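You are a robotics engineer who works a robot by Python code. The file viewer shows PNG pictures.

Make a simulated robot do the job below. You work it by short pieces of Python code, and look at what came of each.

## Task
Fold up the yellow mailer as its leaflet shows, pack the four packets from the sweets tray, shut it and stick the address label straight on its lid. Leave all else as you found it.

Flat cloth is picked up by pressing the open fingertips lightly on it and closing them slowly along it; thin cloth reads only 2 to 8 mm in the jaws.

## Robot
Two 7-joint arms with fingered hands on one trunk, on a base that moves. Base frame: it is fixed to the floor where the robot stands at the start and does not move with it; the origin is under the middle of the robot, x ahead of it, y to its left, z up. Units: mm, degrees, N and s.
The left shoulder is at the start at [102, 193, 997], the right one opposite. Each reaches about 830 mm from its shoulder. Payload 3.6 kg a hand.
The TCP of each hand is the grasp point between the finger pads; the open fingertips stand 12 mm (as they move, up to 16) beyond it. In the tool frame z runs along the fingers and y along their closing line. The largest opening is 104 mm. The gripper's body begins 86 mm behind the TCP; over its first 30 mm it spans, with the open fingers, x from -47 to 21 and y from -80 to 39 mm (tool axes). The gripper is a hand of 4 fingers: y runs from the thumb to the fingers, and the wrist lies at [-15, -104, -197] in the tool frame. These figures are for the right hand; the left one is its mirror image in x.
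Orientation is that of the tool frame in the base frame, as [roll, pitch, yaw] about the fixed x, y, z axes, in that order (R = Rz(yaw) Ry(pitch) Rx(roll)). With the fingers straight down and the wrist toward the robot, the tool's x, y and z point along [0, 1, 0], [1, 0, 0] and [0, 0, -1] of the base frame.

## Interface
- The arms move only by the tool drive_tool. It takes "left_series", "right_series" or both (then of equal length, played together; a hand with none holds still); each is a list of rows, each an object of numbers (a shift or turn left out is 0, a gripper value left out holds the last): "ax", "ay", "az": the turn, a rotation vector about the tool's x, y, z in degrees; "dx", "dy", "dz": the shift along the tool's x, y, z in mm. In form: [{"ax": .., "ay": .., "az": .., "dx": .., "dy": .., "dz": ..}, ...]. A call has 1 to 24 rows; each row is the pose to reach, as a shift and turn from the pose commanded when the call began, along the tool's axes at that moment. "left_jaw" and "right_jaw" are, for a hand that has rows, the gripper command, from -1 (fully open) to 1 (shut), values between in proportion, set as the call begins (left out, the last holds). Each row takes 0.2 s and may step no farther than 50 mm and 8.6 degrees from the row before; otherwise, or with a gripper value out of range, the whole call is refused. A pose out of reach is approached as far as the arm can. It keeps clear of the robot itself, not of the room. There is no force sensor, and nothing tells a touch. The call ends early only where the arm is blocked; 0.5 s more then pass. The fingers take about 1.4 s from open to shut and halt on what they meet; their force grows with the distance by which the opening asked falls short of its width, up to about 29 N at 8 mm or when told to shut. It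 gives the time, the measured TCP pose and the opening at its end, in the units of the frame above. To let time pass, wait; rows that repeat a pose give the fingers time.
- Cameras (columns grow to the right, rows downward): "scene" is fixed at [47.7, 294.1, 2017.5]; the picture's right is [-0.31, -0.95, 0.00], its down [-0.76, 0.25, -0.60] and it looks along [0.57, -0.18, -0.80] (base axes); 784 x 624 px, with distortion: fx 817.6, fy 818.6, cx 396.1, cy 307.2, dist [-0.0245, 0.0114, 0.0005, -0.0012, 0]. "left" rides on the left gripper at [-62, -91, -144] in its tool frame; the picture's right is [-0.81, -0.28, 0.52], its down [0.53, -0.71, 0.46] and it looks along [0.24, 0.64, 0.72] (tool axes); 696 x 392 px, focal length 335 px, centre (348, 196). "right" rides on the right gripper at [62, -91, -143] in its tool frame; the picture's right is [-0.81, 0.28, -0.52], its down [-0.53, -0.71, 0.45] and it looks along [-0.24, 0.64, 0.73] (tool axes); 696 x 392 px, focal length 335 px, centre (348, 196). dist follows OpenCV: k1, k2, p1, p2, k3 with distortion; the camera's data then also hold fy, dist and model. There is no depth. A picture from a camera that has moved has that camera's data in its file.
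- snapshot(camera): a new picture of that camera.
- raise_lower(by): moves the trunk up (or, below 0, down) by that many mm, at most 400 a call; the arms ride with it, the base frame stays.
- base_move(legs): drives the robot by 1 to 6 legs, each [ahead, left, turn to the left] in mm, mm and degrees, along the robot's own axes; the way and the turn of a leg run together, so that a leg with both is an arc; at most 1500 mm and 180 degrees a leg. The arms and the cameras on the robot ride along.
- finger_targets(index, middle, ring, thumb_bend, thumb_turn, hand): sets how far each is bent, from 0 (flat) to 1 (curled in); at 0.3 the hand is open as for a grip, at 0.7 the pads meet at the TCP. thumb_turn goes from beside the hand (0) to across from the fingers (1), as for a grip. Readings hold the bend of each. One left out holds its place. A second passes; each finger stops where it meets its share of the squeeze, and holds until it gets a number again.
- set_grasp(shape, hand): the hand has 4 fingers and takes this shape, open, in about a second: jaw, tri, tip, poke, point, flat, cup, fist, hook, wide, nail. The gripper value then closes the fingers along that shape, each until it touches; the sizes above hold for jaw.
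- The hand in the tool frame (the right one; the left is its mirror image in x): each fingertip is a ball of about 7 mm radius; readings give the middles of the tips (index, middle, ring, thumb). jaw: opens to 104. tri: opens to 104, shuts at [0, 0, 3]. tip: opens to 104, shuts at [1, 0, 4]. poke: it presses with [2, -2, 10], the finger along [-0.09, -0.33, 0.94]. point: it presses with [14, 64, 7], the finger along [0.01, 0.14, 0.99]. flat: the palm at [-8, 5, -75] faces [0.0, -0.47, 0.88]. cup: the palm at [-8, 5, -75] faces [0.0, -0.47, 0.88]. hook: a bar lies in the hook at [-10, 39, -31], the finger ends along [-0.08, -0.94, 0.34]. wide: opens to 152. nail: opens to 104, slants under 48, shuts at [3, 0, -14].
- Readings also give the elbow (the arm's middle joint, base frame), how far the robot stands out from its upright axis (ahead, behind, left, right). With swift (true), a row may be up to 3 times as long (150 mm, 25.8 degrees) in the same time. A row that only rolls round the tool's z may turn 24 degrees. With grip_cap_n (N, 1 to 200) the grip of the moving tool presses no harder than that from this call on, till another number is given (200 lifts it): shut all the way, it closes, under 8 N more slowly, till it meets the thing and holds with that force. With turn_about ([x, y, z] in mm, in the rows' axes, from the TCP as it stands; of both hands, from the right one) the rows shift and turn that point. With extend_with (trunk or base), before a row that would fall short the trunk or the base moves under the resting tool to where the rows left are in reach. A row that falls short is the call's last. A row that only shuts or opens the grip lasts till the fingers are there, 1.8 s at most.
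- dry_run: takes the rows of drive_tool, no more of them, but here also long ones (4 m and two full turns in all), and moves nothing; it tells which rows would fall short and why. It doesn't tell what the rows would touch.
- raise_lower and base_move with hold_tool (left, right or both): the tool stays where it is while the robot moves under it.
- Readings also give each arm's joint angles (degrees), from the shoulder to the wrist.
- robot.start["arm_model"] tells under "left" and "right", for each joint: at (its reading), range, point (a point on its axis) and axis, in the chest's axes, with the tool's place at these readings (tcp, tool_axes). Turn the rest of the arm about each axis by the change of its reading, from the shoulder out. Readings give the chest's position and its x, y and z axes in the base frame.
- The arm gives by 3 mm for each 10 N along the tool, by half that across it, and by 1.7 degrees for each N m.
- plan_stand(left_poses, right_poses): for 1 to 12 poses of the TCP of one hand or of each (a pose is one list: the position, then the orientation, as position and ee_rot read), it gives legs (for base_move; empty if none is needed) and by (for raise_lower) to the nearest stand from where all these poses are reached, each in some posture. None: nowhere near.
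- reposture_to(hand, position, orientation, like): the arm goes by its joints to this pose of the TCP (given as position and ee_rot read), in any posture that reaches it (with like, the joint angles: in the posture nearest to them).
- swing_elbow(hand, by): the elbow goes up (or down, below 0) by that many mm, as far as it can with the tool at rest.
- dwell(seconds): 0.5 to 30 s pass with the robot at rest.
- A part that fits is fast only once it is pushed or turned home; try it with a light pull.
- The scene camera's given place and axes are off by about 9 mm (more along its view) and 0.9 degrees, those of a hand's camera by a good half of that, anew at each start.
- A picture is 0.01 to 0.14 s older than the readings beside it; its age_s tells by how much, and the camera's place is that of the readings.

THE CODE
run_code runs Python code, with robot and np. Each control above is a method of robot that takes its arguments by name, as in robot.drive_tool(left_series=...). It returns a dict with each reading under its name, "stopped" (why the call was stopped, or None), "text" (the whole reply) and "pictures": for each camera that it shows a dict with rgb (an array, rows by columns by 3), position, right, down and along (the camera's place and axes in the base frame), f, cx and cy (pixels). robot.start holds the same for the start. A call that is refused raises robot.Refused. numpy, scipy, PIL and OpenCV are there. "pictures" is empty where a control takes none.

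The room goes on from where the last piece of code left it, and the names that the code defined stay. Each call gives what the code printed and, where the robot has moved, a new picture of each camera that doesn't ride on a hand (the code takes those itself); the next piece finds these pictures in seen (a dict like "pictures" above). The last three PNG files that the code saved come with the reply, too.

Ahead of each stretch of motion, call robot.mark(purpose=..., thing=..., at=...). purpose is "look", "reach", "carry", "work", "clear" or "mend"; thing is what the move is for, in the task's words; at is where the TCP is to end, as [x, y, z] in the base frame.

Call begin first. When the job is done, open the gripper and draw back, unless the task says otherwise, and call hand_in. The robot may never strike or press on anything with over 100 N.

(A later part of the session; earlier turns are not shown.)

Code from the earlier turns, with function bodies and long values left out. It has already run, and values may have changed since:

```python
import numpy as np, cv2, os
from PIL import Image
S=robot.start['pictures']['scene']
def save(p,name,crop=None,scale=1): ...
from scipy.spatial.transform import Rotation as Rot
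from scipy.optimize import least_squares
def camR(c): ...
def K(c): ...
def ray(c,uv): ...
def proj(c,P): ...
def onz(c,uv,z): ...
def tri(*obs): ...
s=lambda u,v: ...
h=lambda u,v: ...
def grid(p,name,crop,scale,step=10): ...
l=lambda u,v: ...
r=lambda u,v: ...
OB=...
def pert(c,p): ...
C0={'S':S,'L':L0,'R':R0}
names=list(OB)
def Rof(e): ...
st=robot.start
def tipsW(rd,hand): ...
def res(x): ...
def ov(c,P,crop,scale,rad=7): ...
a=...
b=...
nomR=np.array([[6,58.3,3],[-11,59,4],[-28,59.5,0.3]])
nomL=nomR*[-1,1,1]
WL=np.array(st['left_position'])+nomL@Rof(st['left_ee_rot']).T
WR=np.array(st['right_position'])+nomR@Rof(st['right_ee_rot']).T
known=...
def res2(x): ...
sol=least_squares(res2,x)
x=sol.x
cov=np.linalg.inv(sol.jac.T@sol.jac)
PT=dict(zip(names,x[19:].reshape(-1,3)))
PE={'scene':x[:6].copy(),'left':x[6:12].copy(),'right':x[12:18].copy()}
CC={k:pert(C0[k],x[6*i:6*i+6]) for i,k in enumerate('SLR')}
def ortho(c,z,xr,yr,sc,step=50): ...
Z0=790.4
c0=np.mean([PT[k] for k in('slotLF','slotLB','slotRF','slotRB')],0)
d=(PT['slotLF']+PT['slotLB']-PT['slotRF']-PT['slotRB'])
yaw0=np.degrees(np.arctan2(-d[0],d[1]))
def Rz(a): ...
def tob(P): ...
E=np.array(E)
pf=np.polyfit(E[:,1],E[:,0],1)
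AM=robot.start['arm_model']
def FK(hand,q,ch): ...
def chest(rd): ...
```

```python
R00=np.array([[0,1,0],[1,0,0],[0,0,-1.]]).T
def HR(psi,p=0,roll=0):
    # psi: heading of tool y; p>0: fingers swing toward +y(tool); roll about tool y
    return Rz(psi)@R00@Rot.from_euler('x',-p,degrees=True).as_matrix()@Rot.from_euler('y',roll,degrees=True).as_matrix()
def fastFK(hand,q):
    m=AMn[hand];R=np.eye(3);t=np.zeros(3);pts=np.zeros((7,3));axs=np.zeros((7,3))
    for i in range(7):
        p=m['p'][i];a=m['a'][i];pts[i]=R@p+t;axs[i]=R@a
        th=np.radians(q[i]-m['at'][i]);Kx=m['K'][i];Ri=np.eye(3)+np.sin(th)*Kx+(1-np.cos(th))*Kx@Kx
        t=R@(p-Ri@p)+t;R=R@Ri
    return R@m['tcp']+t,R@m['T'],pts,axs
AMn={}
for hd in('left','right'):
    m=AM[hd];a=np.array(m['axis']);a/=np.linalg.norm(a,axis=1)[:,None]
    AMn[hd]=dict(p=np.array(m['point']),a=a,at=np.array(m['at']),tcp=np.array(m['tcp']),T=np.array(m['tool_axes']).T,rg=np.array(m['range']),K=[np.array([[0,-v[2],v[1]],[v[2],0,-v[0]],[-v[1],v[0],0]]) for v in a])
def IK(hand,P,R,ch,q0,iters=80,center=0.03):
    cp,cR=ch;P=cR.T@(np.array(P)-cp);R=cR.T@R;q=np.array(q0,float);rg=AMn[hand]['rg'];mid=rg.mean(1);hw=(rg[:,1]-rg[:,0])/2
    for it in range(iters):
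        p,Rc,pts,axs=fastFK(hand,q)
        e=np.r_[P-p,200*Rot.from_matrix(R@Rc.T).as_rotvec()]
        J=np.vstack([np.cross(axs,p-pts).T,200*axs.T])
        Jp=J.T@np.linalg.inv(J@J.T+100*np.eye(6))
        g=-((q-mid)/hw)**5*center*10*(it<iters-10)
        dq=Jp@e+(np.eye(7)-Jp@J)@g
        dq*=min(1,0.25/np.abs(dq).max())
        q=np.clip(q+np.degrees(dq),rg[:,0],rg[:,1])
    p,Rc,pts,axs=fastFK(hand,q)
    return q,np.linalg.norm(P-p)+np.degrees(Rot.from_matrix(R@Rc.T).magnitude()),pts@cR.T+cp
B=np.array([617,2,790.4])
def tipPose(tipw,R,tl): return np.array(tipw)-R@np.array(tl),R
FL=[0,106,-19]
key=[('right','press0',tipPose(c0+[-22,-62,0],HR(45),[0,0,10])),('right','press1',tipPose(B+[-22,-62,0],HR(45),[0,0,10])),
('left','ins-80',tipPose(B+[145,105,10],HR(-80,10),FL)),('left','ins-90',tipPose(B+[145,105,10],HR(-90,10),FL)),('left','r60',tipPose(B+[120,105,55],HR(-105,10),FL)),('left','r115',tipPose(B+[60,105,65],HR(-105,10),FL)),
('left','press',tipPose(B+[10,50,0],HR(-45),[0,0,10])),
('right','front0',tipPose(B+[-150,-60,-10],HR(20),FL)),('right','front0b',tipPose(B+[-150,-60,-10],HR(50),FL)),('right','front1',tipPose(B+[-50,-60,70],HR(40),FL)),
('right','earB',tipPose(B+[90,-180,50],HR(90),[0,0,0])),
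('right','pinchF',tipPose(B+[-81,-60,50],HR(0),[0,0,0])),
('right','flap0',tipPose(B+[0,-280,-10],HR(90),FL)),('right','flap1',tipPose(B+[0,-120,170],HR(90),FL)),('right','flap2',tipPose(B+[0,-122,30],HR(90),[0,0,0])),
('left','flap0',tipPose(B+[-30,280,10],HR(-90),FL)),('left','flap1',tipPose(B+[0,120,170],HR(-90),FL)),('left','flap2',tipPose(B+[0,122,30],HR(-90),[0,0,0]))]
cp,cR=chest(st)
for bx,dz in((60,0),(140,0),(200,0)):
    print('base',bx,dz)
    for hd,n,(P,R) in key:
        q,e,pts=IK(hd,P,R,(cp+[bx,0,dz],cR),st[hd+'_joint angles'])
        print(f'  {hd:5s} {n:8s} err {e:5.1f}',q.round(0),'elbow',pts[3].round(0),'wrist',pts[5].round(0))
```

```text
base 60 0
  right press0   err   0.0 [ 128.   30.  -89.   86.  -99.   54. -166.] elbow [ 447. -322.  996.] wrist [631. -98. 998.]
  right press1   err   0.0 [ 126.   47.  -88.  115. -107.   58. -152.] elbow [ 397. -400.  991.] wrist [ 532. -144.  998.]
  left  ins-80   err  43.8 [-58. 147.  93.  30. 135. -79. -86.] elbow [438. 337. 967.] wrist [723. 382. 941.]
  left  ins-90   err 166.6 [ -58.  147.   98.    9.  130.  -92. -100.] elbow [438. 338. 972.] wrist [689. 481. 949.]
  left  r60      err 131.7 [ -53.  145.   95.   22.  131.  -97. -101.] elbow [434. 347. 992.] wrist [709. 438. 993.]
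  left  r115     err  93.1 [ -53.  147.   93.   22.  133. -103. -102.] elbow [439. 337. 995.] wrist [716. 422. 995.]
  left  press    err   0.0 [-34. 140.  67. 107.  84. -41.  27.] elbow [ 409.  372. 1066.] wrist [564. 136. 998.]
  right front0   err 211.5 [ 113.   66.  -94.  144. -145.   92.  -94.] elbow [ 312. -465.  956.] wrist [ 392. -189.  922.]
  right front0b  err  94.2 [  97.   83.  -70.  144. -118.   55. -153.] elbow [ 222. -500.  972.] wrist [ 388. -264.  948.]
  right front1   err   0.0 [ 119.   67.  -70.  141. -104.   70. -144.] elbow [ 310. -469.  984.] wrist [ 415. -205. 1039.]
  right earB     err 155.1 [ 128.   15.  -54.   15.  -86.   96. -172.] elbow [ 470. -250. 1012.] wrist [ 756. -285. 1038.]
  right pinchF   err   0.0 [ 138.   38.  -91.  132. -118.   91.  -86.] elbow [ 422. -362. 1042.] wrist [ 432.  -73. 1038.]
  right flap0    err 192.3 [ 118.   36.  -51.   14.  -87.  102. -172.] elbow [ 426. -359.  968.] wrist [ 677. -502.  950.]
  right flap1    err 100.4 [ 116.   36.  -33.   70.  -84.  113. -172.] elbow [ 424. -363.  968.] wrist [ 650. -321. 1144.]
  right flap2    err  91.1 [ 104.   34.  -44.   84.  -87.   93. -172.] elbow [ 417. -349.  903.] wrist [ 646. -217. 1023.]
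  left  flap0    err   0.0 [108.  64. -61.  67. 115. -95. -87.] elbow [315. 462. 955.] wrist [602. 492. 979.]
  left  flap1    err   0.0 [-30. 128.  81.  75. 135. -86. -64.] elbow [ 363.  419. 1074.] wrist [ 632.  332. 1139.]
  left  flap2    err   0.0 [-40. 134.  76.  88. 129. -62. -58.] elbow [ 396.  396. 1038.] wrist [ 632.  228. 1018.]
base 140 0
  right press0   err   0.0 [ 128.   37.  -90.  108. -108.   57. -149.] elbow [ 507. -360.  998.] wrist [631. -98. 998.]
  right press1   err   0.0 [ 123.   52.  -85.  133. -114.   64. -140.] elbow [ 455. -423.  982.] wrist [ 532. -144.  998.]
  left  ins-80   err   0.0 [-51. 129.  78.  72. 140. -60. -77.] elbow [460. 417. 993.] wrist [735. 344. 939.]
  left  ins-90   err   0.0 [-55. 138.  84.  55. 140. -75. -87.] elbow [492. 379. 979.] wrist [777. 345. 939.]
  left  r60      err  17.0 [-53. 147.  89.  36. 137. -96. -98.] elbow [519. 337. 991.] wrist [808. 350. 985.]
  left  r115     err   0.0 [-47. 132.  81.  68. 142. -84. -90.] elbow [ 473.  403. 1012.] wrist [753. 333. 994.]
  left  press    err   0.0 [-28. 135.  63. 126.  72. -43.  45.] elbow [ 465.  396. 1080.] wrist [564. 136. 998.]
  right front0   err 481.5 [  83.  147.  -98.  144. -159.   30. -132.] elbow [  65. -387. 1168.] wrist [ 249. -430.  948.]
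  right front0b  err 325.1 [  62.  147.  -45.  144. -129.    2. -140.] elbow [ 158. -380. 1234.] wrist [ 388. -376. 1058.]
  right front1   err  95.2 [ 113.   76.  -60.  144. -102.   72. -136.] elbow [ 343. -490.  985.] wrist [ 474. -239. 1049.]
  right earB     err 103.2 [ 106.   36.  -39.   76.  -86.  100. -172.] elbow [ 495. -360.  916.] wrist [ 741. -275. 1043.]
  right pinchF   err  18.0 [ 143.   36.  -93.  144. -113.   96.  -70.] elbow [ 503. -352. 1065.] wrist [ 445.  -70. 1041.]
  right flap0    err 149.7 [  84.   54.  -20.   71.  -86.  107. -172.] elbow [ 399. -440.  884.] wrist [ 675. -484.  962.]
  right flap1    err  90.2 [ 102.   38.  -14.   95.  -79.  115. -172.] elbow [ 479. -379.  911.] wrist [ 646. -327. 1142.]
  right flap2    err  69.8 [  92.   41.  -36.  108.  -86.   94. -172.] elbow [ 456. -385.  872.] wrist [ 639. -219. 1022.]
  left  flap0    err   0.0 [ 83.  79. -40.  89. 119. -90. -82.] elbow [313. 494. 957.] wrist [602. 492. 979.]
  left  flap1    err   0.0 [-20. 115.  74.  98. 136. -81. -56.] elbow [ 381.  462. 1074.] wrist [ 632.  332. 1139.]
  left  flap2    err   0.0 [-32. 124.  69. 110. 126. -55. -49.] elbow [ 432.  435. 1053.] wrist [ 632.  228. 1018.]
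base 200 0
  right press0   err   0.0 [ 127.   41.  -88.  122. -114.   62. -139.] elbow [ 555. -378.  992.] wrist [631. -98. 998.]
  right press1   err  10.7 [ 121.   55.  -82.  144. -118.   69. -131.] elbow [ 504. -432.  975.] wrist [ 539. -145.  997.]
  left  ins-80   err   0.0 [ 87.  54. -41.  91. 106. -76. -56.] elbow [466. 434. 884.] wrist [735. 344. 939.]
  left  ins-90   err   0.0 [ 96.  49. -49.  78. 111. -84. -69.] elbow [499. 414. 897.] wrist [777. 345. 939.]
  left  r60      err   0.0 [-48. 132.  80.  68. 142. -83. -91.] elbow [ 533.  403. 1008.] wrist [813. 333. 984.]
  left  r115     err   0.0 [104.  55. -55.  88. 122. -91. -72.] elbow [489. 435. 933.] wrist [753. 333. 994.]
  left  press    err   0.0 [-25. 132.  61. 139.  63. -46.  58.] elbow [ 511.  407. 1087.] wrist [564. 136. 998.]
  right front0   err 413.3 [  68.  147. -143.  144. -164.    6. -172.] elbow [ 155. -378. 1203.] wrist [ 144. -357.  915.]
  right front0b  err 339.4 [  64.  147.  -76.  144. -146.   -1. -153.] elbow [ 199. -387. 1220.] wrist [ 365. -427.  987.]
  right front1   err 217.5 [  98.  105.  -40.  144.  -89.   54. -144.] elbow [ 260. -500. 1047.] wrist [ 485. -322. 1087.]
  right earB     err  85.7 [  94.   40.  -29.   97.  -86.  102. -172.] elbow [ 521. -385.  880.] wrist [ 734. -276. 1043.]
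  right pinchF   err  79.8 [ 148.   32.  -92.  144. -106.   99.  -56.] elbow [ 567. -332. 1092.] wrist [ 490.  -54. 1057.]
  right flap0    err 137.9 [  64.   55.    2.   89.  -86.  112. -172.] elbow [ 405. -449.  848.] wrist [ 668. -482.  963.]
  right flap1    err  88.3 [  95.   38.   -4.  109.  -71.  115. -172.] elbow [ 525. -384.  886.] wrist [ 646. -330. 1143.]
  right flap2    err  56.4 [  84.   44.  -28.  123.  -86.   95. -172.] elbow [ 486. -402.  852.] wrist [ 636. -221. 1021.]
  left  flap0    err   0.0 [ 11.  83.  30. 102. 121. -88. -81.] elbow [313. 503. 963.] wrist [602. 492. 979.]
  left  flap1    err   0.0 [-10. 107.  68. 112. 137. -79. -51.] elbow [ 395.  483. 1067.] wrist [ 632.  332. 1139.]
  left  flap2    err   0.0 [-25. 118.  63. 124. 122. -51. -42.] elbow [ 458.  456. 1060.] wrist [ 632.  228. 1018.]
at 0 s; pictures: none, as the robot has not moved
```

```python
Sx=CC['S'];nn=np.array([np.cos(np.radians(24.96)),np.sin(np.radians(24.96)),0])
for uv in[(20,369),(150,302),(300,213),(400,157)]: P=onz(Sx,uv,788);print('back edge',P,P@nn)
def onplane(c,uv,n,d):
    v=ray(c,uv);return c['position']+v*(d-c['position']@n)/(v@n)
for uv in[(0,167),(100,125),(300,35),(0,122),(100,78),(230,10)]: print('sill',onplane(Sx,uv,nn,1175))
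for z in(1050,1100,1150,1200,1250): print(z,onz(Sx,(193,217),z),onz(Sx,(216,212),z),onz(Sx,(170,203),z))
save(S,'a.png',(0,0,400,400),3)
```

```text
back edge [977.9 687.4 788. ] 1176.6344104143636
back edge [1052.8  449.5  788. ] 1144.1794419344428
back edge [1181.5  131.4  788. ] 1126.6395619787795
back edge [1271.  -109.3  788. ] 1106.1823425154403
sill [1032.3  566.7 1187.6]
sill [1098.4  424.7 1170. ]
sill [1260.7   75.9 1139.7]
sill [1044.1  541.2 1253.7]
sill [1108.9  402.1 1244. ]
sill [1207.3  190.8 1247.8]
1050 [ 984.   327.1 1050. ] [ 983.1  290.7 1050. ] [1025.4  357.  1050. ]
1100 [ 935.4  325.1 1100. ] [ 934.6  290.6 1100. ] [ 974.7  353.4 1100. ]
1150 [ 886.9  323.1 1150. ] [ 886.1  290.5 1150. ] [ 924.   349.8 1150. ]
1200 [ 838.3  321.  1200. ] [ 837.6  290.4 1200. ] [ 873.2  346.2 1200. ]
1250 [ 789.8  319.  1250. ] [ 789.1  290.3 1250. ] [ 822.5  342.6 1250. ]
at 0 s; pictures: a.png
```

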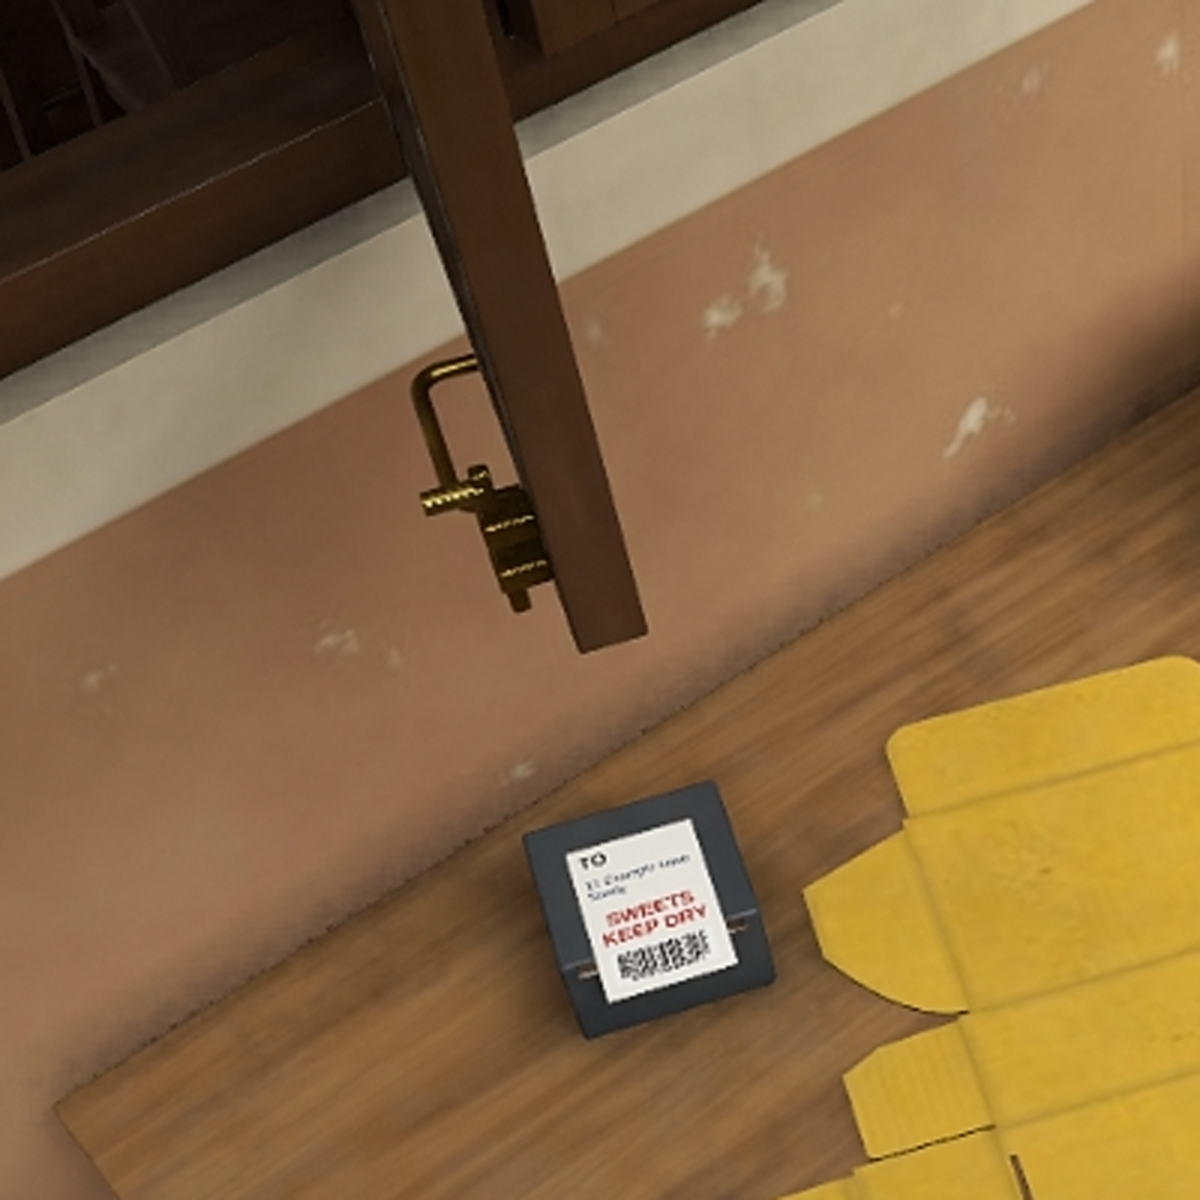

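```python
from scipy.spatial.transform import Slerp
RD=dict(robot.start)
CMD={h_:(np.array(RD[h_+'_position'],float),Rof(RD[h_+'_ee_rot'])) for h_ in('left','right')}
def meas(h_): return np.array(RD[h_+'_position'],float),Rof(RD[h_+'_ee_rot'])
def sync(*hs):
    for h_ in hs or('left','right'): CMD[h_]=meas(h_)
def eul(R): return Rot.from_matrix(R).as_euler('xyz',degrees=True).tolist()
def ang(Ra,Rb): return np.degrees(Rot.from_matrix(Ra.T@Rb).magnitude())
def seg(a,b,step=40,astep=7.5,n=None):
    if n is None: n=max(1,int(np.ceil(max(np.linalg.norm(np.array(b[0])-a[0])/step,ang(a[1],b[1])/astep))))
    sl=Slerp([0,1],Rot.from_matrix([a[1],b[1]]))
    return [(a[0]+(np.array(b[0])-a[0])*t,sl(t).as_matrix()) for t in np.arange(1,n+1)/n]
def path(h_,wps,step=40,astep=7.5,start=None):
    a=start or CMD[h_];o=[]
    for w in wps:
        o+=seg(a,w[:2],w[2] if len(w)>2 else step,astep);a=(np.array(w[0],float),w[1])
    return o
def flow(h_,wps,step=40,astep=7.5,n=None,start=None):
    # smooth path through waypoints (corners rounded by a spline)
    from scipy.interpolate import PchipInterpolator
    W=[start or CMD[h_]]+[(np.array(w[0],float),w[1]) for w in wps]
    d=np.r_[0,np.cumsum([max(np.linalg.norm(b[0]-a[0])/step,ang(a[1],b[1])/astep,1e-3) for a,b in zip(W,W[1:])])]
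    f=PchipInterpolator(d,np.array([w[0] for w in W]));sl=Slerp(d,Rot.from_matrix([w[1] for w in W]))
    m=n or int(np.ceil(d[-1]))
    while True:
        ts=np.linspace(0,d[-1],m+1);ts[-1]=d[-1];P=f(ts)
        if np.linalg.norm(np.diff(P,axis=0),axis=1).max()<49.5 or n: break
        m+=1
    return [(P[i],sl(ts[i]).as_matrix()) for i in range(1,m+1)]
def rows(h_,poses,base=None):
    P0,R0_=base or CMD[h_];o=[]
    for P,R in poses:
        d=R0_.T@(np.array(P)-P0);a=np.degrees(Rot.from_matrix(R0_.T@R).as_rotvec())
        o.append(dict(dx=float(d[0]),dy=float(d[1]),dz=float(d[2]),ax=float(a[0]),ay=float(a[1]),az=float(a[2])))
    return o
def upd(r_):
    RD.update({k:v for k,v in r_.items() if k!='pictures'});return r_
def show(*hs):
    for h_ in hs or('left','right'):
        P,R=meas(h_);print(h_,'pos',P,'dev',P-CMD[h_][0],'rotdev',np.degrees(Rot.from_matrix(R@CMD[h_][1].T).as_rotvec()),'w',RD[h_+'_gripper_width'],'q',np.round(RD[h_+'_joint angles']),'elbow',np.round(RD[h_+'_elbow']))
def drive(left=None,right=None,**kw):
    n=max(len(left or[]),len(right or[]));ps={}
    for h_,p in(('left',left),('right',right)):
        if p: ps[h_]=list(p)+[p[-1]]*(n-len(p))
    for i in range(0,n,24):
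        a={h_+'_series':rows(h_,p[i:i+24]) for h_,p in ps.items()}
        r_=upd(robot.drive_tool(**a,**kw))
        for h_,p in ps.items(): CMD[h_]=(np.array(p[min(i+23,n-1)][0],float),p[min(i+23,n-1)][1])
        if r_['stopped'] or 'short' in r_['text'].lower():
            print('STOPPED',r_['stopped'],r_['text'][:600]);show();raise RuntimeError('stopped')
    return r_
def dry(left=None,right=None):
    n=max(len(left or[]),len(right or[]));a={}
    for h_,p in(('left',left),('right',right)):
        if p:
            p=list(p)+[p[-1]]*(n-len(p))
            if n>24: p=[p[i] for i in np.linspace(0,n-1,24).round().astype(int)]
            a[h_+'_series']=rows(h_,p)
    t=robot.dry_run(**a)['text'];print(t[:900]);return t
PICS=[]
def snap(cam):
    p=robot.snapshot(camera=cam)['pictures'][cam];c=pert(p,PE[cam]);c['raw']={k:v for k,v in p.items() if k!='rgb'};c['cam']=cam;c['rd']=dict(RD);PICS.append(c);return c
BOX=[c0.copy(),yaw0]
def bw(p): return BOX[0]+Rz(BOX[1])@np.array(p,float)
def wb(P): return (np.array(P)-BOX[0])@Rz(BOX[1])
def BR(psi,p=0,roll=0): return HR(psi+BOX[1],p,roll)
def tips(h_): return tipsW(RD,h_)
B=c0-45*nn
qf=[110,50,-60,120,80,-100,40]
for n,(P,R) in [('mid',(np.array([440,-140,960]),HR(25))),('f0',tipPose(B+[-175,-92,-25],HR(25),FL)),('f1',tipPose(B+[-148,-80,-10],HR(25),FL)),('f2',tipPose(B+[-50,-80,60],HR(25),FL))]:
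    q,e,pts=IK('right',P,R,chest(RD),qf);print(n,P,round(e,1),q.round(),pts[3],pts[5])
    q,e,pts=IK('right',P,R,chest(RD),RD['right_joint angles']);print('   same branch',round(e,1),q.round(),pts[3],pts[5])
Lp=(bw([25,55,50]),BR(-40))
dry(left=flow('left',[Lp,(bw([25,55,10]),BR(-40))]))
dry(right=flow('right',[(np.array([430,-140,900]),HR(25)),tipPose(B+[-175,-92,-25],HR(25),FL),tipPose(B+[-148,-80,-10],HR(25),FL)]))
```

```text
mid [ 440 -140  960] 0.0 [134.  59. -59. 132.  89. -90.  49.] [ 280.9 -448.2 1030.6] [ 351.7 -197.7 1157.2]
   same branch 0.0 [ 135.   59.  -61.  132.  -91.   89. -131.] [ 279.  -449.1 1033.5] [ 351.6 -197.7 1157.2]
f0 [ 404.1 -107.5  746.6] 31.4 [100.  60. -75. 144.  42. -78.  62.] [ 264.1 -449.8  918.7] [ 335.4 -169.9  937.9]
   same branch 32.2 [ 109.   61.  -85.  144. -138.   75. -114.] [ 270.2 -452.   942.4] [ 335.5 -170.   938.5]
f1 [431.1 -95.5 761.6] 0.0 [106.  56. -76. 143.  47. -78.  61.] [ 288.4 -435.9  929.4] [ 342.8 -153.2  958.8]
   same branch 0.0 [ 115.   57.  -85.  143. -133.   74. -115.] [ 292.6 -438.2  954.1] [ 342.7 -153.2  958.7]
f2 [529.1 -95.5 831.6] 0.0 [118.  49. -71. 122.  63. -77.  47.] [ 325.2 -410.8  965. ] [ 440.7 -153.2 1028.8]
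   same branch 0.0 [ 127.   50.  -82.  122. -115.   71. -130.] [ 322.8 -415.5  996.5] [ 440.7 -153.2 1028.7]
every row is in reach
left fingertips at the last pose, as now bent (base frame): [[780.0, 62.0, 797.0], [792.0, 75.0, 796.0], [803.0, 87.0, 800.0], [693.0, 140.0, 798.0]]
right hand would fall short: row 5, 6, 7, 8 (row 5: joint 4 at its end (1 is at the shoulder); short by 13.0 mm and 0.0 degrees; another posture of the arm reaches the last pose; with extend_with the robot looks for a place from which the rows are in reach)
right fingertips at the last pose, as now bent (base frame): [[481.0, -66.0, 759.0], [490.0, -81.0, 758.0], [497.0, -96.0, 762.0], [378.0, -121.0, 760.0]]
at 0 s; pictures: scene
```

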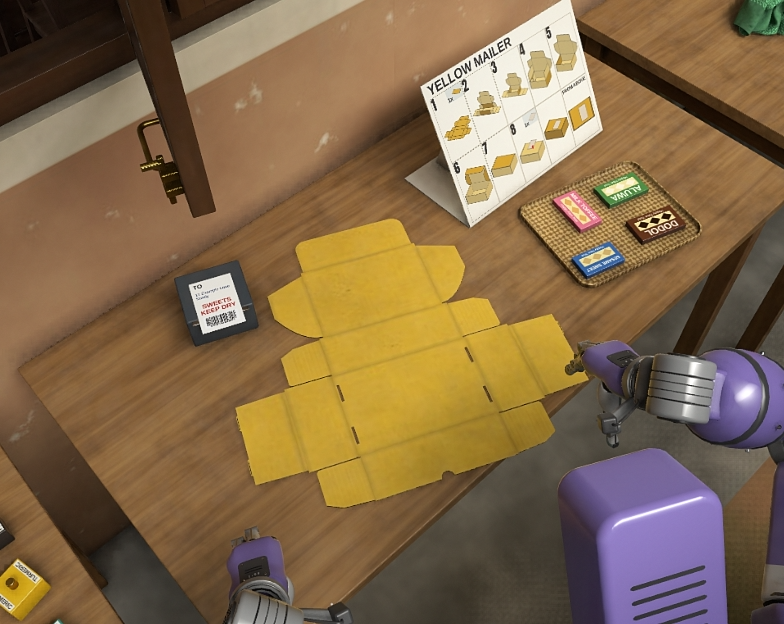

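```python
robot.mark(purpose='reach',thing='yellow mailer',at=bw([25,55,10]).round().tolist())
r_=upd(robot.raise_lower(by=140,hold_tool='both'));print(r_['text'])
```

```text
time: 2.6
left_position: [407.8, 338.9, 969.3]
left_ee_rot: [-179.9, 0.1, 90.0]
left_gripper_width: 103.9
left_shape: jaw
left_bend: [0.3, 0.3, 0.3, 0.3, 0.97]
left_fingertips: [[-6.5, 57.1, 3.0], [10.4, 58.6, 4.7], [28.4, 60.0, -0.1], [0.6, -59.6, 2.2]]
left_joint angles: [28.9, 63.7, 26.1, 135.9, 64.9, -94.0, 30.6]
left_elbow: [100.0, 478.2, 1003.6]
right_position: [496.6, -129.9, 1031.5]
right_ee_rot: [180.0, 0.1, 89.9]
right_gripper_width: 103.8
right_shape: jaw
right_bend: [0.3, 0.3, 0.3, 0.3, 0.97]
right_fingertips: [[6.2, 57.5, 2.5], [-11.2, 58.9, 3.8], [-27.9, 58.6, 0.5], [-0.2, -58.3, 2.0]]
right_joint angles: [114.4, 46.3, -62.5, 124.0, -117.3, 100.3, -112.0]
right_elbow: [312.8, -404.6, 1120.5]
trunk travel left (down, up): [-365.0, 171.0]
robot x, y, heading: [0.2, 3.5, 0.2]
stands out: [573.0, 269.0, 555.0, 473.0]
chest position: [58.5, 0.5, 1141.1]
chest axes: [[0.8593, 0.0, -0.5114], [0.0, 1.0, 0.0], [0.5114, 0.0, 0.8593]]
at 3 s; pictures: scene
```

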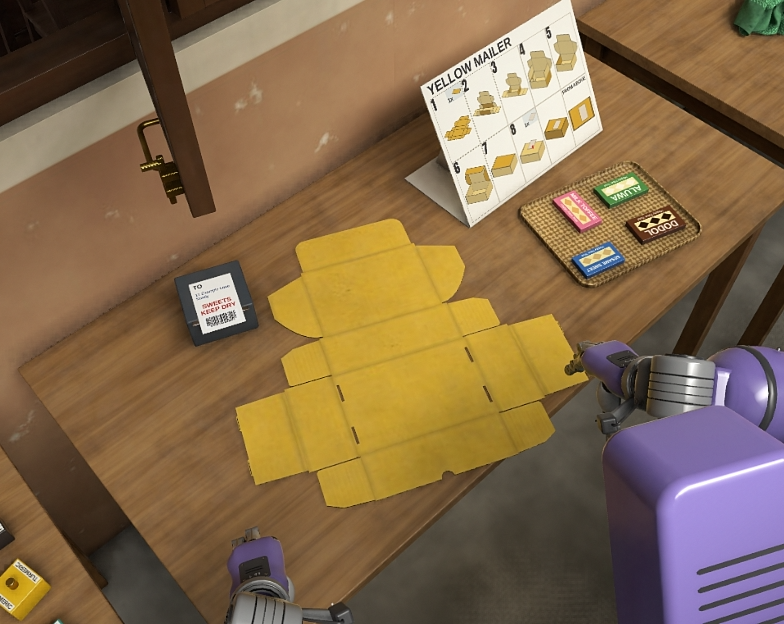

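```python
sync()
cp,cR=chest(RD)
key=[('left','press0',(bw([25,55,10]),BR(-40))),
('right','f0',tipPose(B+[-175,-92,-25],HR(25),FL)),('right','f1',tipPose(B+[-148,-80,-10],HR(25),FL)),
('right','pinchF',tipPose(B+[-81,0,55],HR(0),[0,0,0])),('right','pinchFup',tipPose(B+[-81,0,110],HR(0),[0,0,0])),
('left','ins-80',tipPose(B+[145,105,10],HR(-80,10),FL)),('left','r60',tipPose(B+[120,105,55],HR(-95,10),FL)),('left','r115',tipPose(B+[60,105,65],HR(-105,10),FL)),
('right','flap0',tipPose(B+[-40,-280,-10],HR(90),FL)),('right','flap1',tipPose(B+[0,-120,170],HR(90),FL)),('right','flap2',tipPose(B+[0,-122,30],HR(90),[0,0,0]))]
for bx in(80,150,220,280):
    print('base',bx)
    for hd,n,(P,R) in key:
        q,e,pts=IK(hd,P,R,(cp+[bx,0,0],cR),[60,50,-30,110,80,-80,0])
        print(f'  {hd:5s} {n:8s} err {e:5.1f}',q.round(0),'elbow',pts[3].round(0),'wrist',pts[5].round(0))
```

```text
base 80
  left  press0   err   0.0 [ 87.  26. -53.  68.  60. -59.  -9.] elbow [408. 308. 985.] wrist [668. 181. 998.]
  right f0       err   0.0 [ 31.  50. -46. 143.  10. -72.  41.] elbow [ 178. -418.  915.] wrist [ 316. -165.  944.]
  right f1       err   0.0 [ 44.  49. -52. 141.  15. -75.  45.] elbow [ 224. -414.  920.] wrist [ 343. -153.  959.]
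  right pinchF   err   0.0 [106.  20. -90. 107.  38. -88.  89.] elbow [ 449. -272. 1054.] wrist [ 490.   14. 1043.]
  right pinchFup err   0.0 [118.  20. -93. 110.  49. -88.  91.] elbow [ 458. -273. 1113.] wrist [ 490.   14. 1098.]
  left  ins-80   err  75.4 [ 103.   15.  -34.    2.   83.  -78. -106.] elbow [ 454.  256. 1060.] wrist [713. 339. 961.]
  left  r60      err  92.5 [ 108.   15.  -39.    3.   83.  -90. -112.] elbow [ 459.  257. 1086.] wrist [ 727.  342. 1014.]
  left  r115     err  67.4 [ 107.   17.  -43.    8.   86.  -97. -116.] elbow [ 456.  266. 1079.] wrist [ 729.  342. 1021.]
  right flap0    err   0.0 [  89.   41.  -51.   36.   99.  -89. -104.] elbow [ 378. -381. 1017.] wrist [ 650. -461.  959.]
  right flap1    err   0.0 [109.  39. -63.  62. 107. -88. -68.] elbow [ 413. -366. 1089.] wrist [ 690. -301. 1139.]
  right flap2    err   0.0 [ 94.  26. -59.  61.  94. -77. -65.] elbow [ 423. -308. 1015.] wrist [ 690. -197. 1018.]
base 150
  left  press0   err   0.0 [ 81.  36. -55.  91.  56. -61.   5.] elbow [440. 359. 974.] wrist [668. 181. 998.]
  right f0       err  60.4 [ 11.  50. -41. 144.  -4. -71.  39.] elbow [ 172. -419.  921.] wrist [ 324. -173.  911.]
  right f1       err  53.5 [ 23.  48. -46. 144.   2. -78.  41.] elbow [ 216. -411.  907.] wrist [ 356. -158.  930.]
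  right pinchF   err   0.0 [111.  20. -98. 121.  40. -93. 103.] elbow [ 524. -271. 1075.] wrist [ 490.   14. 1043.]
  right pinchFup err   0.0 [123.  20. -98. 123.  51. -92. 105.] elbow [ 529. -270. 1137.] wrist [ 490.   14. 1098.]
  left  ins-80   err  17.8 [  98.   19.  -33.    9.   85.  -82. -104.] elbow [ 513.  279. 1039.] wrist [774. 363. 946.]
  left  r60      err  32.0 [ 104.   19.  -40.   10.   88.  -92. -110.] elbow [ 520.  277. 1064.] wrist [790. 358. 997.]
  left  r115     err  18.4 [ 101.   22.  -42.   18.   89. -102. -111.] elbow [ 513.  291. 1052.] wrist [ 791.  356. 1003.]
  right flap0    err   0.0 [ 73.  57. -46.  68. 105. -83. -93.] elbow [ 365. -444. 1007.] wrist [ 650. -461.  959.]
  right flap1    err   0.0 [103.  52. -61.  87. 109. -83. -57.] elbow [ 434. -421. 1078.] wrist [ 690. -301. 1139.]
  right flap2    err   0.0 [ 88.  38. -61.  86.  93. -72. -53.] elbow [ 454. -364. 1003.] wrist [ 690. -197. 1018.]
base 220
  left  press0   err   0.0 [ 75.  45. -56. 109.  51. -62.  16.] elbow [474. 395. 971.] wrist [668. 181. 998.]
  right f0       err 102.7 [ -6.  55. -45. 144. -23. -66.  46.] elbow [ 195. -436.  962.] wrist [ 311. -181.  890.]
  right f1       err 116.2 [ -1.  49. -42. 144. -15. -73.  38.] elbow [ 200. -415.  932.] wrist [ 344. -167.  895.]
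  right pinchF   err   0.0 [ 116.   15. -106.  132.   43.  -99.  119.] elbow [ 602. -247. 1097.] wrist [ 490.   14. 1043.]
  right pinchFup err   0.0 [ 128.   15. -103.  135.   55.  -96.  122.] elbow [ 603. -244. 1164.] wrist [ 490.   14. 1098.]
  left  ins-80   err   0.0 [ 79.  36. -38.  53.  97. -79. -83.] elbow [506. 363. 972.] wrist [794. 372. 940.]
  left  r60      err   0.0 [ 92.  34. -50.  41. 104. -91. -96.] elbow [ 544.  347. 1018.] wrist [831. 370. 985.]
  left  r115     err   0.0 [ 91.  41. -57.  55. 112. -93. -96.] elbow [ 523.  378. 1021.] wrist [811. 361. 995.]
  right flap0    err   0.0 [ 51.  67. -30.  87. 106. -78. -89.] elbow [ 366. -474. 1013.] wrist [ 650. -461.  959.]
  right flap1    err   0.0 [ 96.  62. -56. 106. 110. -80. -50.] elbow [ 454. -456. 1075.] wrist [ 690. -301. 1139.]
  right flap2    err   0.0 [ 83.  47. -61. 105.  90. -68. -43.] elbow [ 487. -402.  999.] wrist [ 690. -197. 1018.]
base 280
  left  press0   err   0.0 [ 69.  50. -56. 123.  45. -64.  24.] elbow [504. 418. 970.] wrist [668. 181. 998.]
  right f0       err  93.2 [-12.  60. -58. 144. -44. -65.  57.] elbow [ 245. -449.  990.] wrist [ 299. -181.  896.]
  right f1       err 128.9 [-11.  55. -52. 144. -35. -68.  48.] elbow [ 238. -436.  973.] wrist [ 325. -172.  892.]
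  right pinchF   err   0.0 [  16.  -17.  -50.  140.  -48. -103.   15.] elbow [301. -79. 844.] wrist [ 490.   14. 1043.]
  right pinchFup err   0.0 [ 132.    6. -105.  143.   61. -100.  137.] elbow [ 664. -199. 1187.] wrist [ 490.   14. 1098.]
  left  ins-80   err   0.0 [ 66.  46. -35.  76.  99. -74. -75.] elbow [507. 406. 958.] wrist [794. 372. 940.]
  left  r60      err   0.0 [ 81.  47. -48.  69. 109. -85. -85.] elbow [544. 406. 999.] wrist [831. 370. 985.]
  left  r115     err   0.0 [ 82.  52. -53.  78. 114. -87. -89.] elbow [ 530.  425. 1011.] wrist [811. 361. 995.]
  right flap0    err   0.0 [ 22.  71.  -6.  99. 107. -75. -88.] elbow [ 370. -487. 1025.] wrist [ 650. -461.  959.]
  right flap1    err   0.0 [ 86.  70. -48. 120. 111. -77. -45.] elbow [ 470. -478. 1075.] wrist [ 690. -301. 1139.]
  right flap2    err   0.0 [ 77.  53. -59. 120.  86. -65. -35.] elbow [ 515. -427.  998.] wrist [ 690. -197. 1018.]
at 3 s; pictures: none, as the robot has not moved
```

```python
r_=upd(robot.base_move(legs=[[60,0,0]]));sync();print(r_['stopped'],RD['robot x, y, heading'],RD['time'])
robot.mark(purpose='reach',thing='front wall of the mailer',at=[430,-150,930])
Pm=np.array([430,-150,930.]);Rm=HR(25)
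q,e,pts=IK('right',Pm,Rm,chest(RD),[80,50,-60,130,60,-90,50]);print(q,e)
r_=upd(robot.reposture_to(hand='right',position=Pm.tolist(),orientation=eul(Rm),like=q.tolist()));CMD['right']=(Pm,Rm);print(r_['text'][:300]);show()
```

```text
None [52.6, 1.0, -0.2] 3.9
[ 94.8  72.7 -63.9 144.   57.9 -74.4  54.3] 55.42549558682013
Traceback (most recent call last):
  File "code14", line 6, in <module>
    r_=upd(robot.reposture_to(hand='right',position=Pm.tolist(),orientation=eul(Rm),like=q.tolist()));CMD['right']=(Pm,Rm);print(r_['text'][:300]);show()
           ~~~~~~~~~~~~~~~~~~^^^^^^^^^^^^^^^^^^^^^^^^^^^^^^^^^^^^^^^^^^^^^^^^^^^^^^^^^^^^^^^^^^^^^^^
Refused: it found no way there; nothing moved
at 4 s; pictures: scene
```

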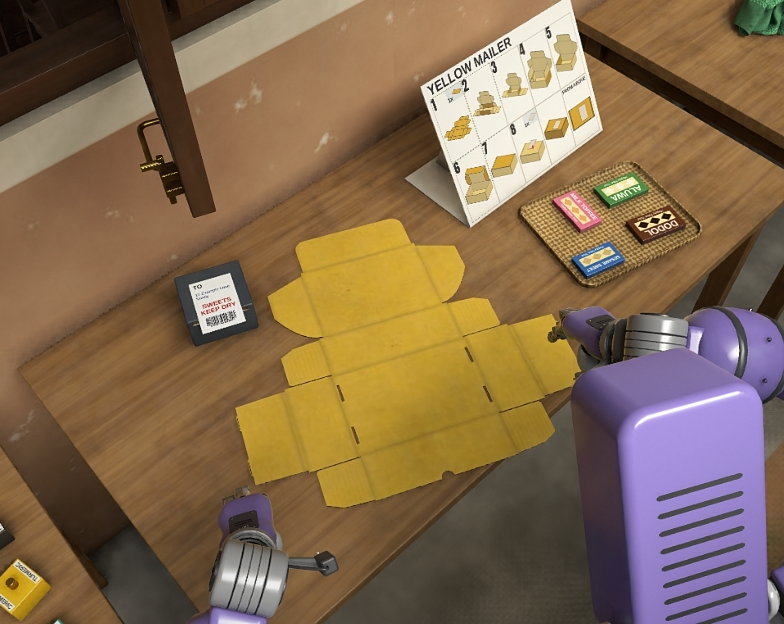

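```python
Pm=np.array([490,-190,920.]);Rm=HR(25)
q,e,pts=IK('right',Pm,Rm,chest(RD),[80,50,-60,130,60,-90,50]);print(q,e)
assert e<1
robot.mark(purpose='reach',thing='front wall of the mailer',at=Pm.tolist())
r_=upd(robot.reposture_to(hand='right',position=Pm.tolist(),orientation=eul(Rm),like=q.tolist()));CMD['right']=(Pm,Rm);print(r_['text'][:300]);show()
R1=snap('right');save(R1,'a.png',None,2)
```

```text
[ 88.   73.6 -57.6 137.7  61.9 -67.3  39.5] 1.1008458569097303e-13
time: 8.1
left_position: [463.8, 339.6, 969.7]
left_ee_rot: [-180.0, 0.1, 90.0]
left_gripper_width: 103.9
left_shape: jaw
left_bend: [0.3, 0.3, 0.3, 0.3, 0.97]
left_fingertips: [[-6.5, 57.1, 3.0], [10.4, 58.6, 4.7], [28.4, 60.0, -0.1], [0.6, -59.6, 2.2]]
left_joint angles: [29.0, 63.7, 26.2, 135.9, 
left pos [463.8 339.6 969.7] dev [-0.5  0.   0.4] rotdev [0. 0. 0.] w 103.9 q [ 29.  64.  26. 136.  65. -94.  31.] elbow [ 156.  481. 1005.]
right pos [ 490.4 -190.2  918.3] dev [ 0.4 -0.2 -1.7] rotdev [-0.1  0.2 -0. ] w 103.7 q [ 85.  73. -54. 137.  62. -69.  38.] elbow [ 242. -482. 1076.]
at 8 s; pictures: scene, a.png
```

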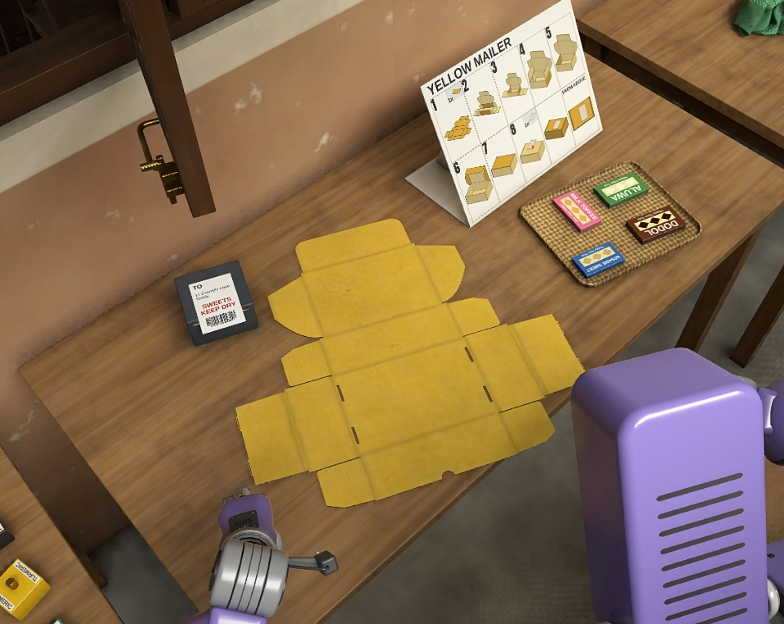

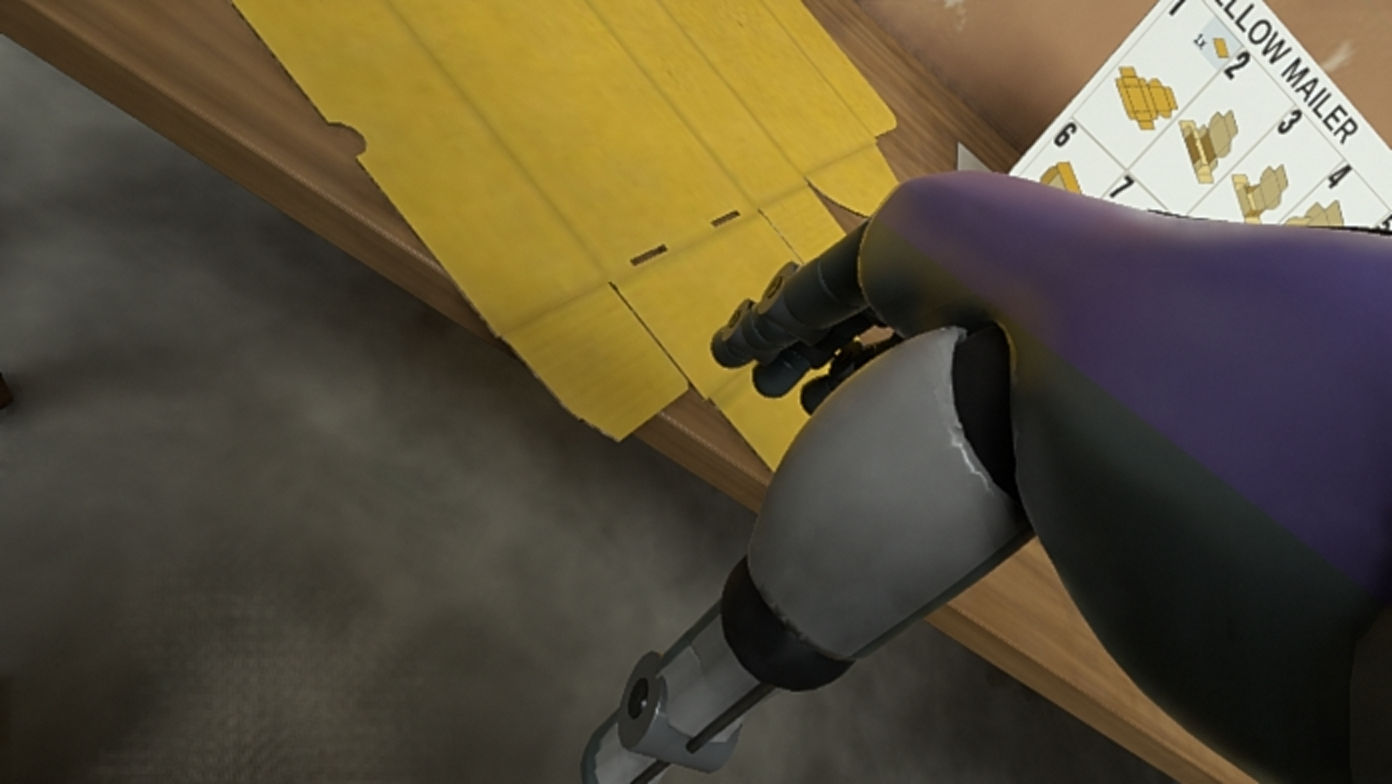

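```python
A0=dict(F=0,B=0,lid=0,tuck=0,wL=0,wR=0,eFL=0,eFR=0,eBL=0,eBR=0,sL=0,sR=0,p1L=0,p2L=0,p1R=0,p2R=0)
ANG=dict(A0)
def hinge(p,a,deg):
    T=np.eye(4);R=Rot.from_rotvec(np.array(a,float)*np.radians(deg)).as_matrix();T[:3,:3]=R;p=np.array([p[0],p[1],-1.]);T[:3,3]=p-R@p;return T
def panels(A):
    Pn={};I=np.eye(4)
    Pn['base']=(I,[(-81.3,-124),(81.3,-124),(81.3,124),(-81.3,124)])
    TF=hinge((-81.3,0),(0,1,0),A['F']);TB=hinge((81.3,0),(0,-1,0),A['B'])
    Pn['F']=(TF,[(-81.3,-122),(-162,-122),(-162,-11),(-154,-8),(-151,0),(-154,8),(-162,11),(-162,122),(-81.3,122)])
    Pn['B']=(TB,[(81.3,-122),(162.5,-122),(162.5,122),(81.3,122)])
    TL=TB@hinge((162.5,0),(0,-1,0),A['lid']);Pn['lid']=(TL,[(162.5,-114.5),(315.5,-114.5),(315.5,114.5),(162.5,114.5)])
    Pn['tuck']=(TL@hinge((315.5,0),(0,-1,0),A['tuck']),[(315.5,-108.5),(374,-108.5),(387,-103),(392.5,-90),(392.5,90),(387,103),(374,108.5),(315.5,108.5)])
    for S_,g in(('L',1),('R',-1)):
        m=lambda q:[(a,g*b) for a,b in q]
        Pn['w'+S_]=(TL@hinge((0,g*114.5),(g,0,0),A['w'+S_]),m([(163.5,114.5),(168,128),(178,143),(200,164),(230,186),(283.5,186),(307.5,114.5)]))
        Pn['eF'+S_]=(TF@hinge((0,g*121.5),(g,0,0),A['eF'+S_]),m([(-83.5,121.5),(-83.5,196.5),(-143.5,196.5),(-155.5,171),(-159,121.5)]))
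        Pn['eB'+S_]=(TB@hinge((0,g*121.5),(g,0,0),A['eB'+S_]),m([(83.5,121.5),(83.5,196.5),(143.5,196.5),(155.5,171),(159,121.5)]))
        T1=hinge((0,g*124),(g,0,0),A['s'+S_]);Pn['s'+S_]=(T1,m([(-81,124),(-81,206.5),(81,206.5),(81,124)]))
        T2=T1@hinge((0,g*206.5),(g,0,0),A['p1'+S_]);Pn['sp'+S_]=(T2,m([(-74,206.5),(-74,212.5),(74,212.5),(74,206.5)]))
        Pn['f'+S_]=(T2@hinge((0,g*212.5),(g,0,0),A['p2'+S_]),m([(-74,212.5),(-74,293.5),(-57,293.5),(-56,296),(-28,296),(-27,293.5),(27,293.5),(28,296),(56,296),(57,293.5),(74,293.5),(74,212.5)]))
        for e_,u in(('F',-42.2),('B',42.2)): Pn['slot'+S_+e_]=(I,m([(u-16.5,116.2),(u+16.5,116.2),(u+16.5,120.2),(u-16.5,120.2)]))
    return Pn
def ppt(name,uv,A=None,T0=None,off=0):
    T=panels(A or ANG)[name][0];p=(T@np.array([uv[0],uv[1],off,1.]))[:3]
    return bw(p) if T0 is None else T0[0]+T0[1]@p
def wire(c,A=None,T0=None,scale=2,crop=None,pts=None,col=(255,0,0),only=None,gam=1):
    crop=np.array(crop if crop is not None else[0,0,c['rgb'].shape[1],c['rgb'].shape[0]])
    im=cv2.resize(c['rgb'][crop[1]:crop[3],crop[0]:crop[2]],None,fx=scale,fy=scale,interpolation=cv2.INTER_CUBIC)
    im=(255*(im/255.)**gam).astype(np.uint8).copy()
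    T0=T0 or(BOX[0],Rz(BOX[1]))
    for n,(T,pl) in panels(A or ANG).items():
        if only is not None and n not in only: continue
        Q=np.array([T0[0]+T0[1]@(T@np.array([a,b,0,1.]))[:3] for a,b in pl])
        for a,b in zip(Q,np.roll(Q,-1,0)):
            X=a+np.linspace(0,1,12)[:,None]*(b-a);X=X[(X-c['position'])@c['along']>30]
            if len(X)<2: continue
            uv=(proj(c,X)-crop[:2]+.5)*scale-.5
            cv2.polylines(im,[np.clip(uv*16,-1e6,1e6).astype(np.int32)],False,col,1,cv2.LINE_AA,4)
    if pts is not None:
        for p in np.atleast_2d(pts):
            d=(p-c['position'])@c['along']
            if d>20: cv2.circle(im,tuple(((proj(c,p)[0]-crop[:2]+.5)*scale).astype(int)),max(2,int(7*c['f']/d*scale)),(0,255,255),1)
    return im
def sv(im,n): Image.fromarray(im).save(n)
BOX[0][2]=Z0
sv(wire(R1),'a.png')
robot.mark(purpose='reach',thing='base panel of the mailer',at=bw([25,55,10]).round().tolist())
pl=flow('left',[(bw([-40,110,90]),BR(-32)),(bw([25,55,35]),BR(-40))])
drive(left=pl,left_jaw=0.0);show('left');print(RD['left_fingertips'],RD['left_bend'],tips('left'))
L1=snap('left');sv(wire(L1,pts=tips('left')),'b.png')
```

```text
left pos [741.7 102.7 824.1] dev [ 1.9 -1.1 -1.3] rotdev [-0.   0.1 -0.2] w 51.5 q [ 87.  18. -40.  61.  54. -66. -17.] elbow [400. 274. 983.]
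[[-5.5, 32.6, 4.3], [11.4, 31.9, 4.0], [27.6, 34.3, -0.1], [-1.0, -34.3, 3.1]] [0.5, 0.5, 0.5, 0.5, 1.0] [[763.6  77.9 819.8]
 [773.7  91.5 820. ]
 [785.7 102.6 824.1]
 [714.4 123.5 821.1]]
at 11 s; pictures: scene, a.png, b.png
```

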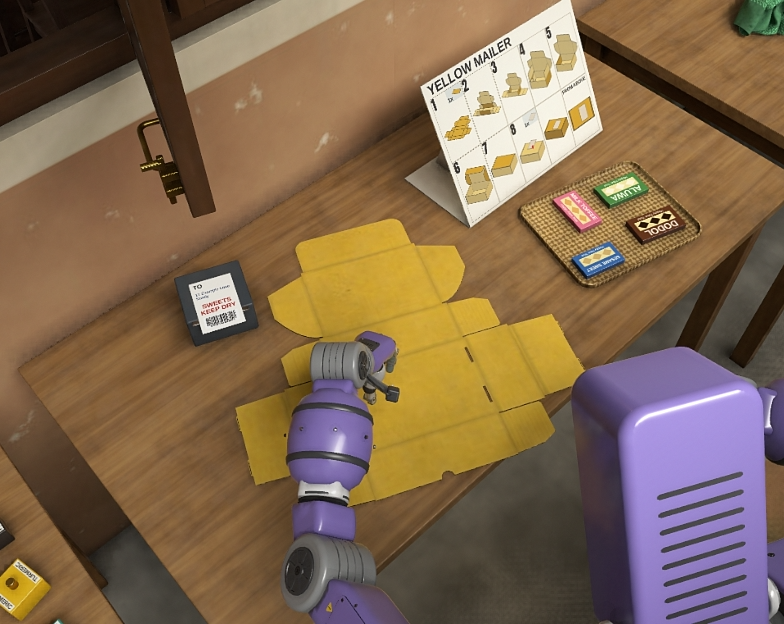

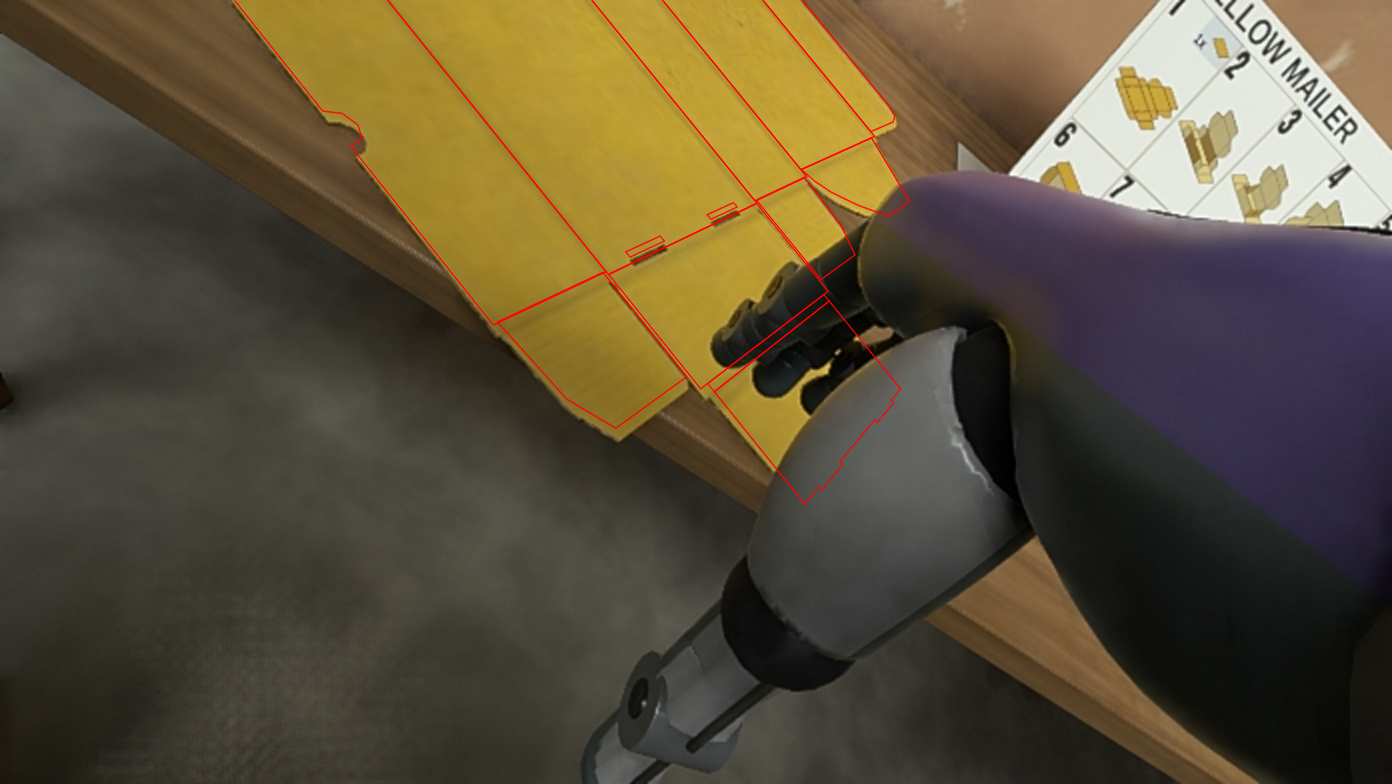

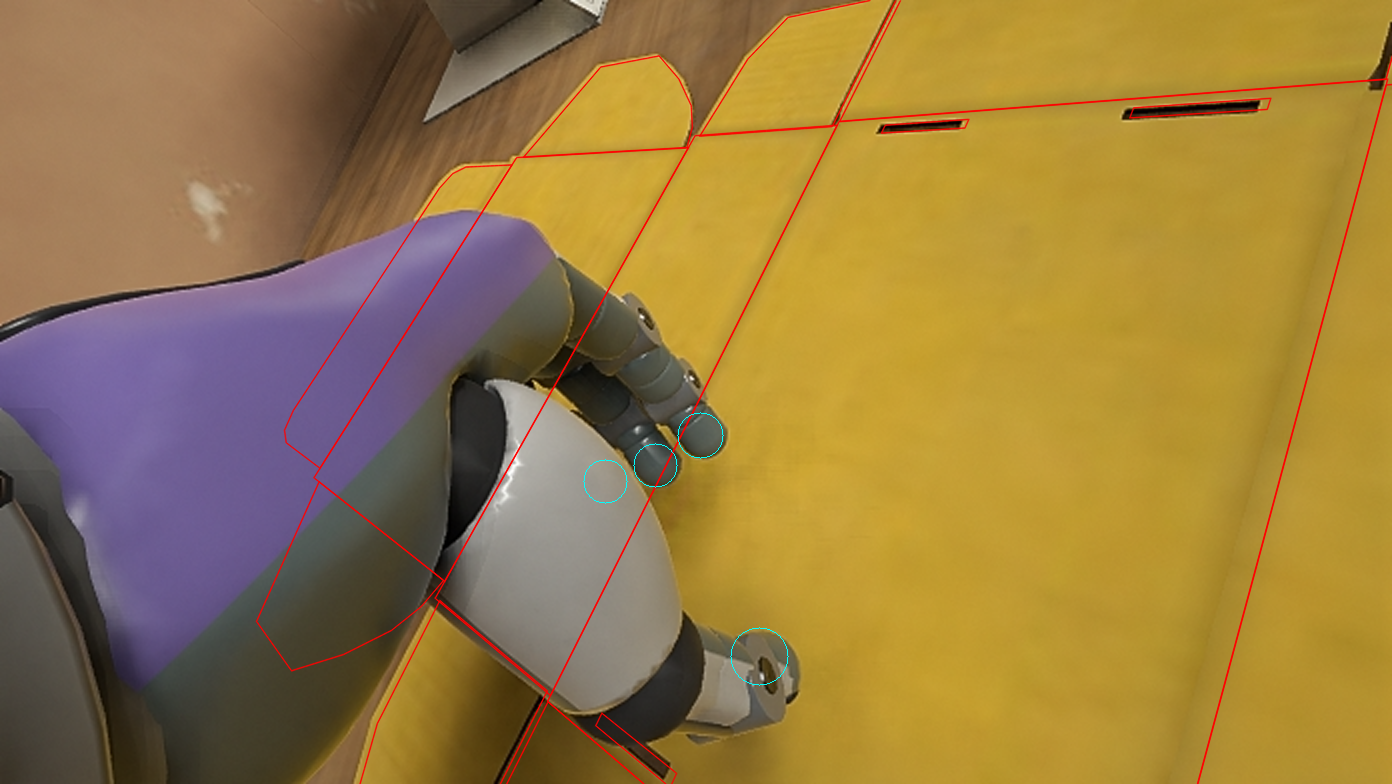

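```python
save(R1,'a.png',(140,20,460,240),5);save(L1,'b.png',(290,0,696,100),4);save(L1,'c.png',(230,320,400,392),8)
```

```text
at 11 s; pictures: a.png, b.png, c.png
```

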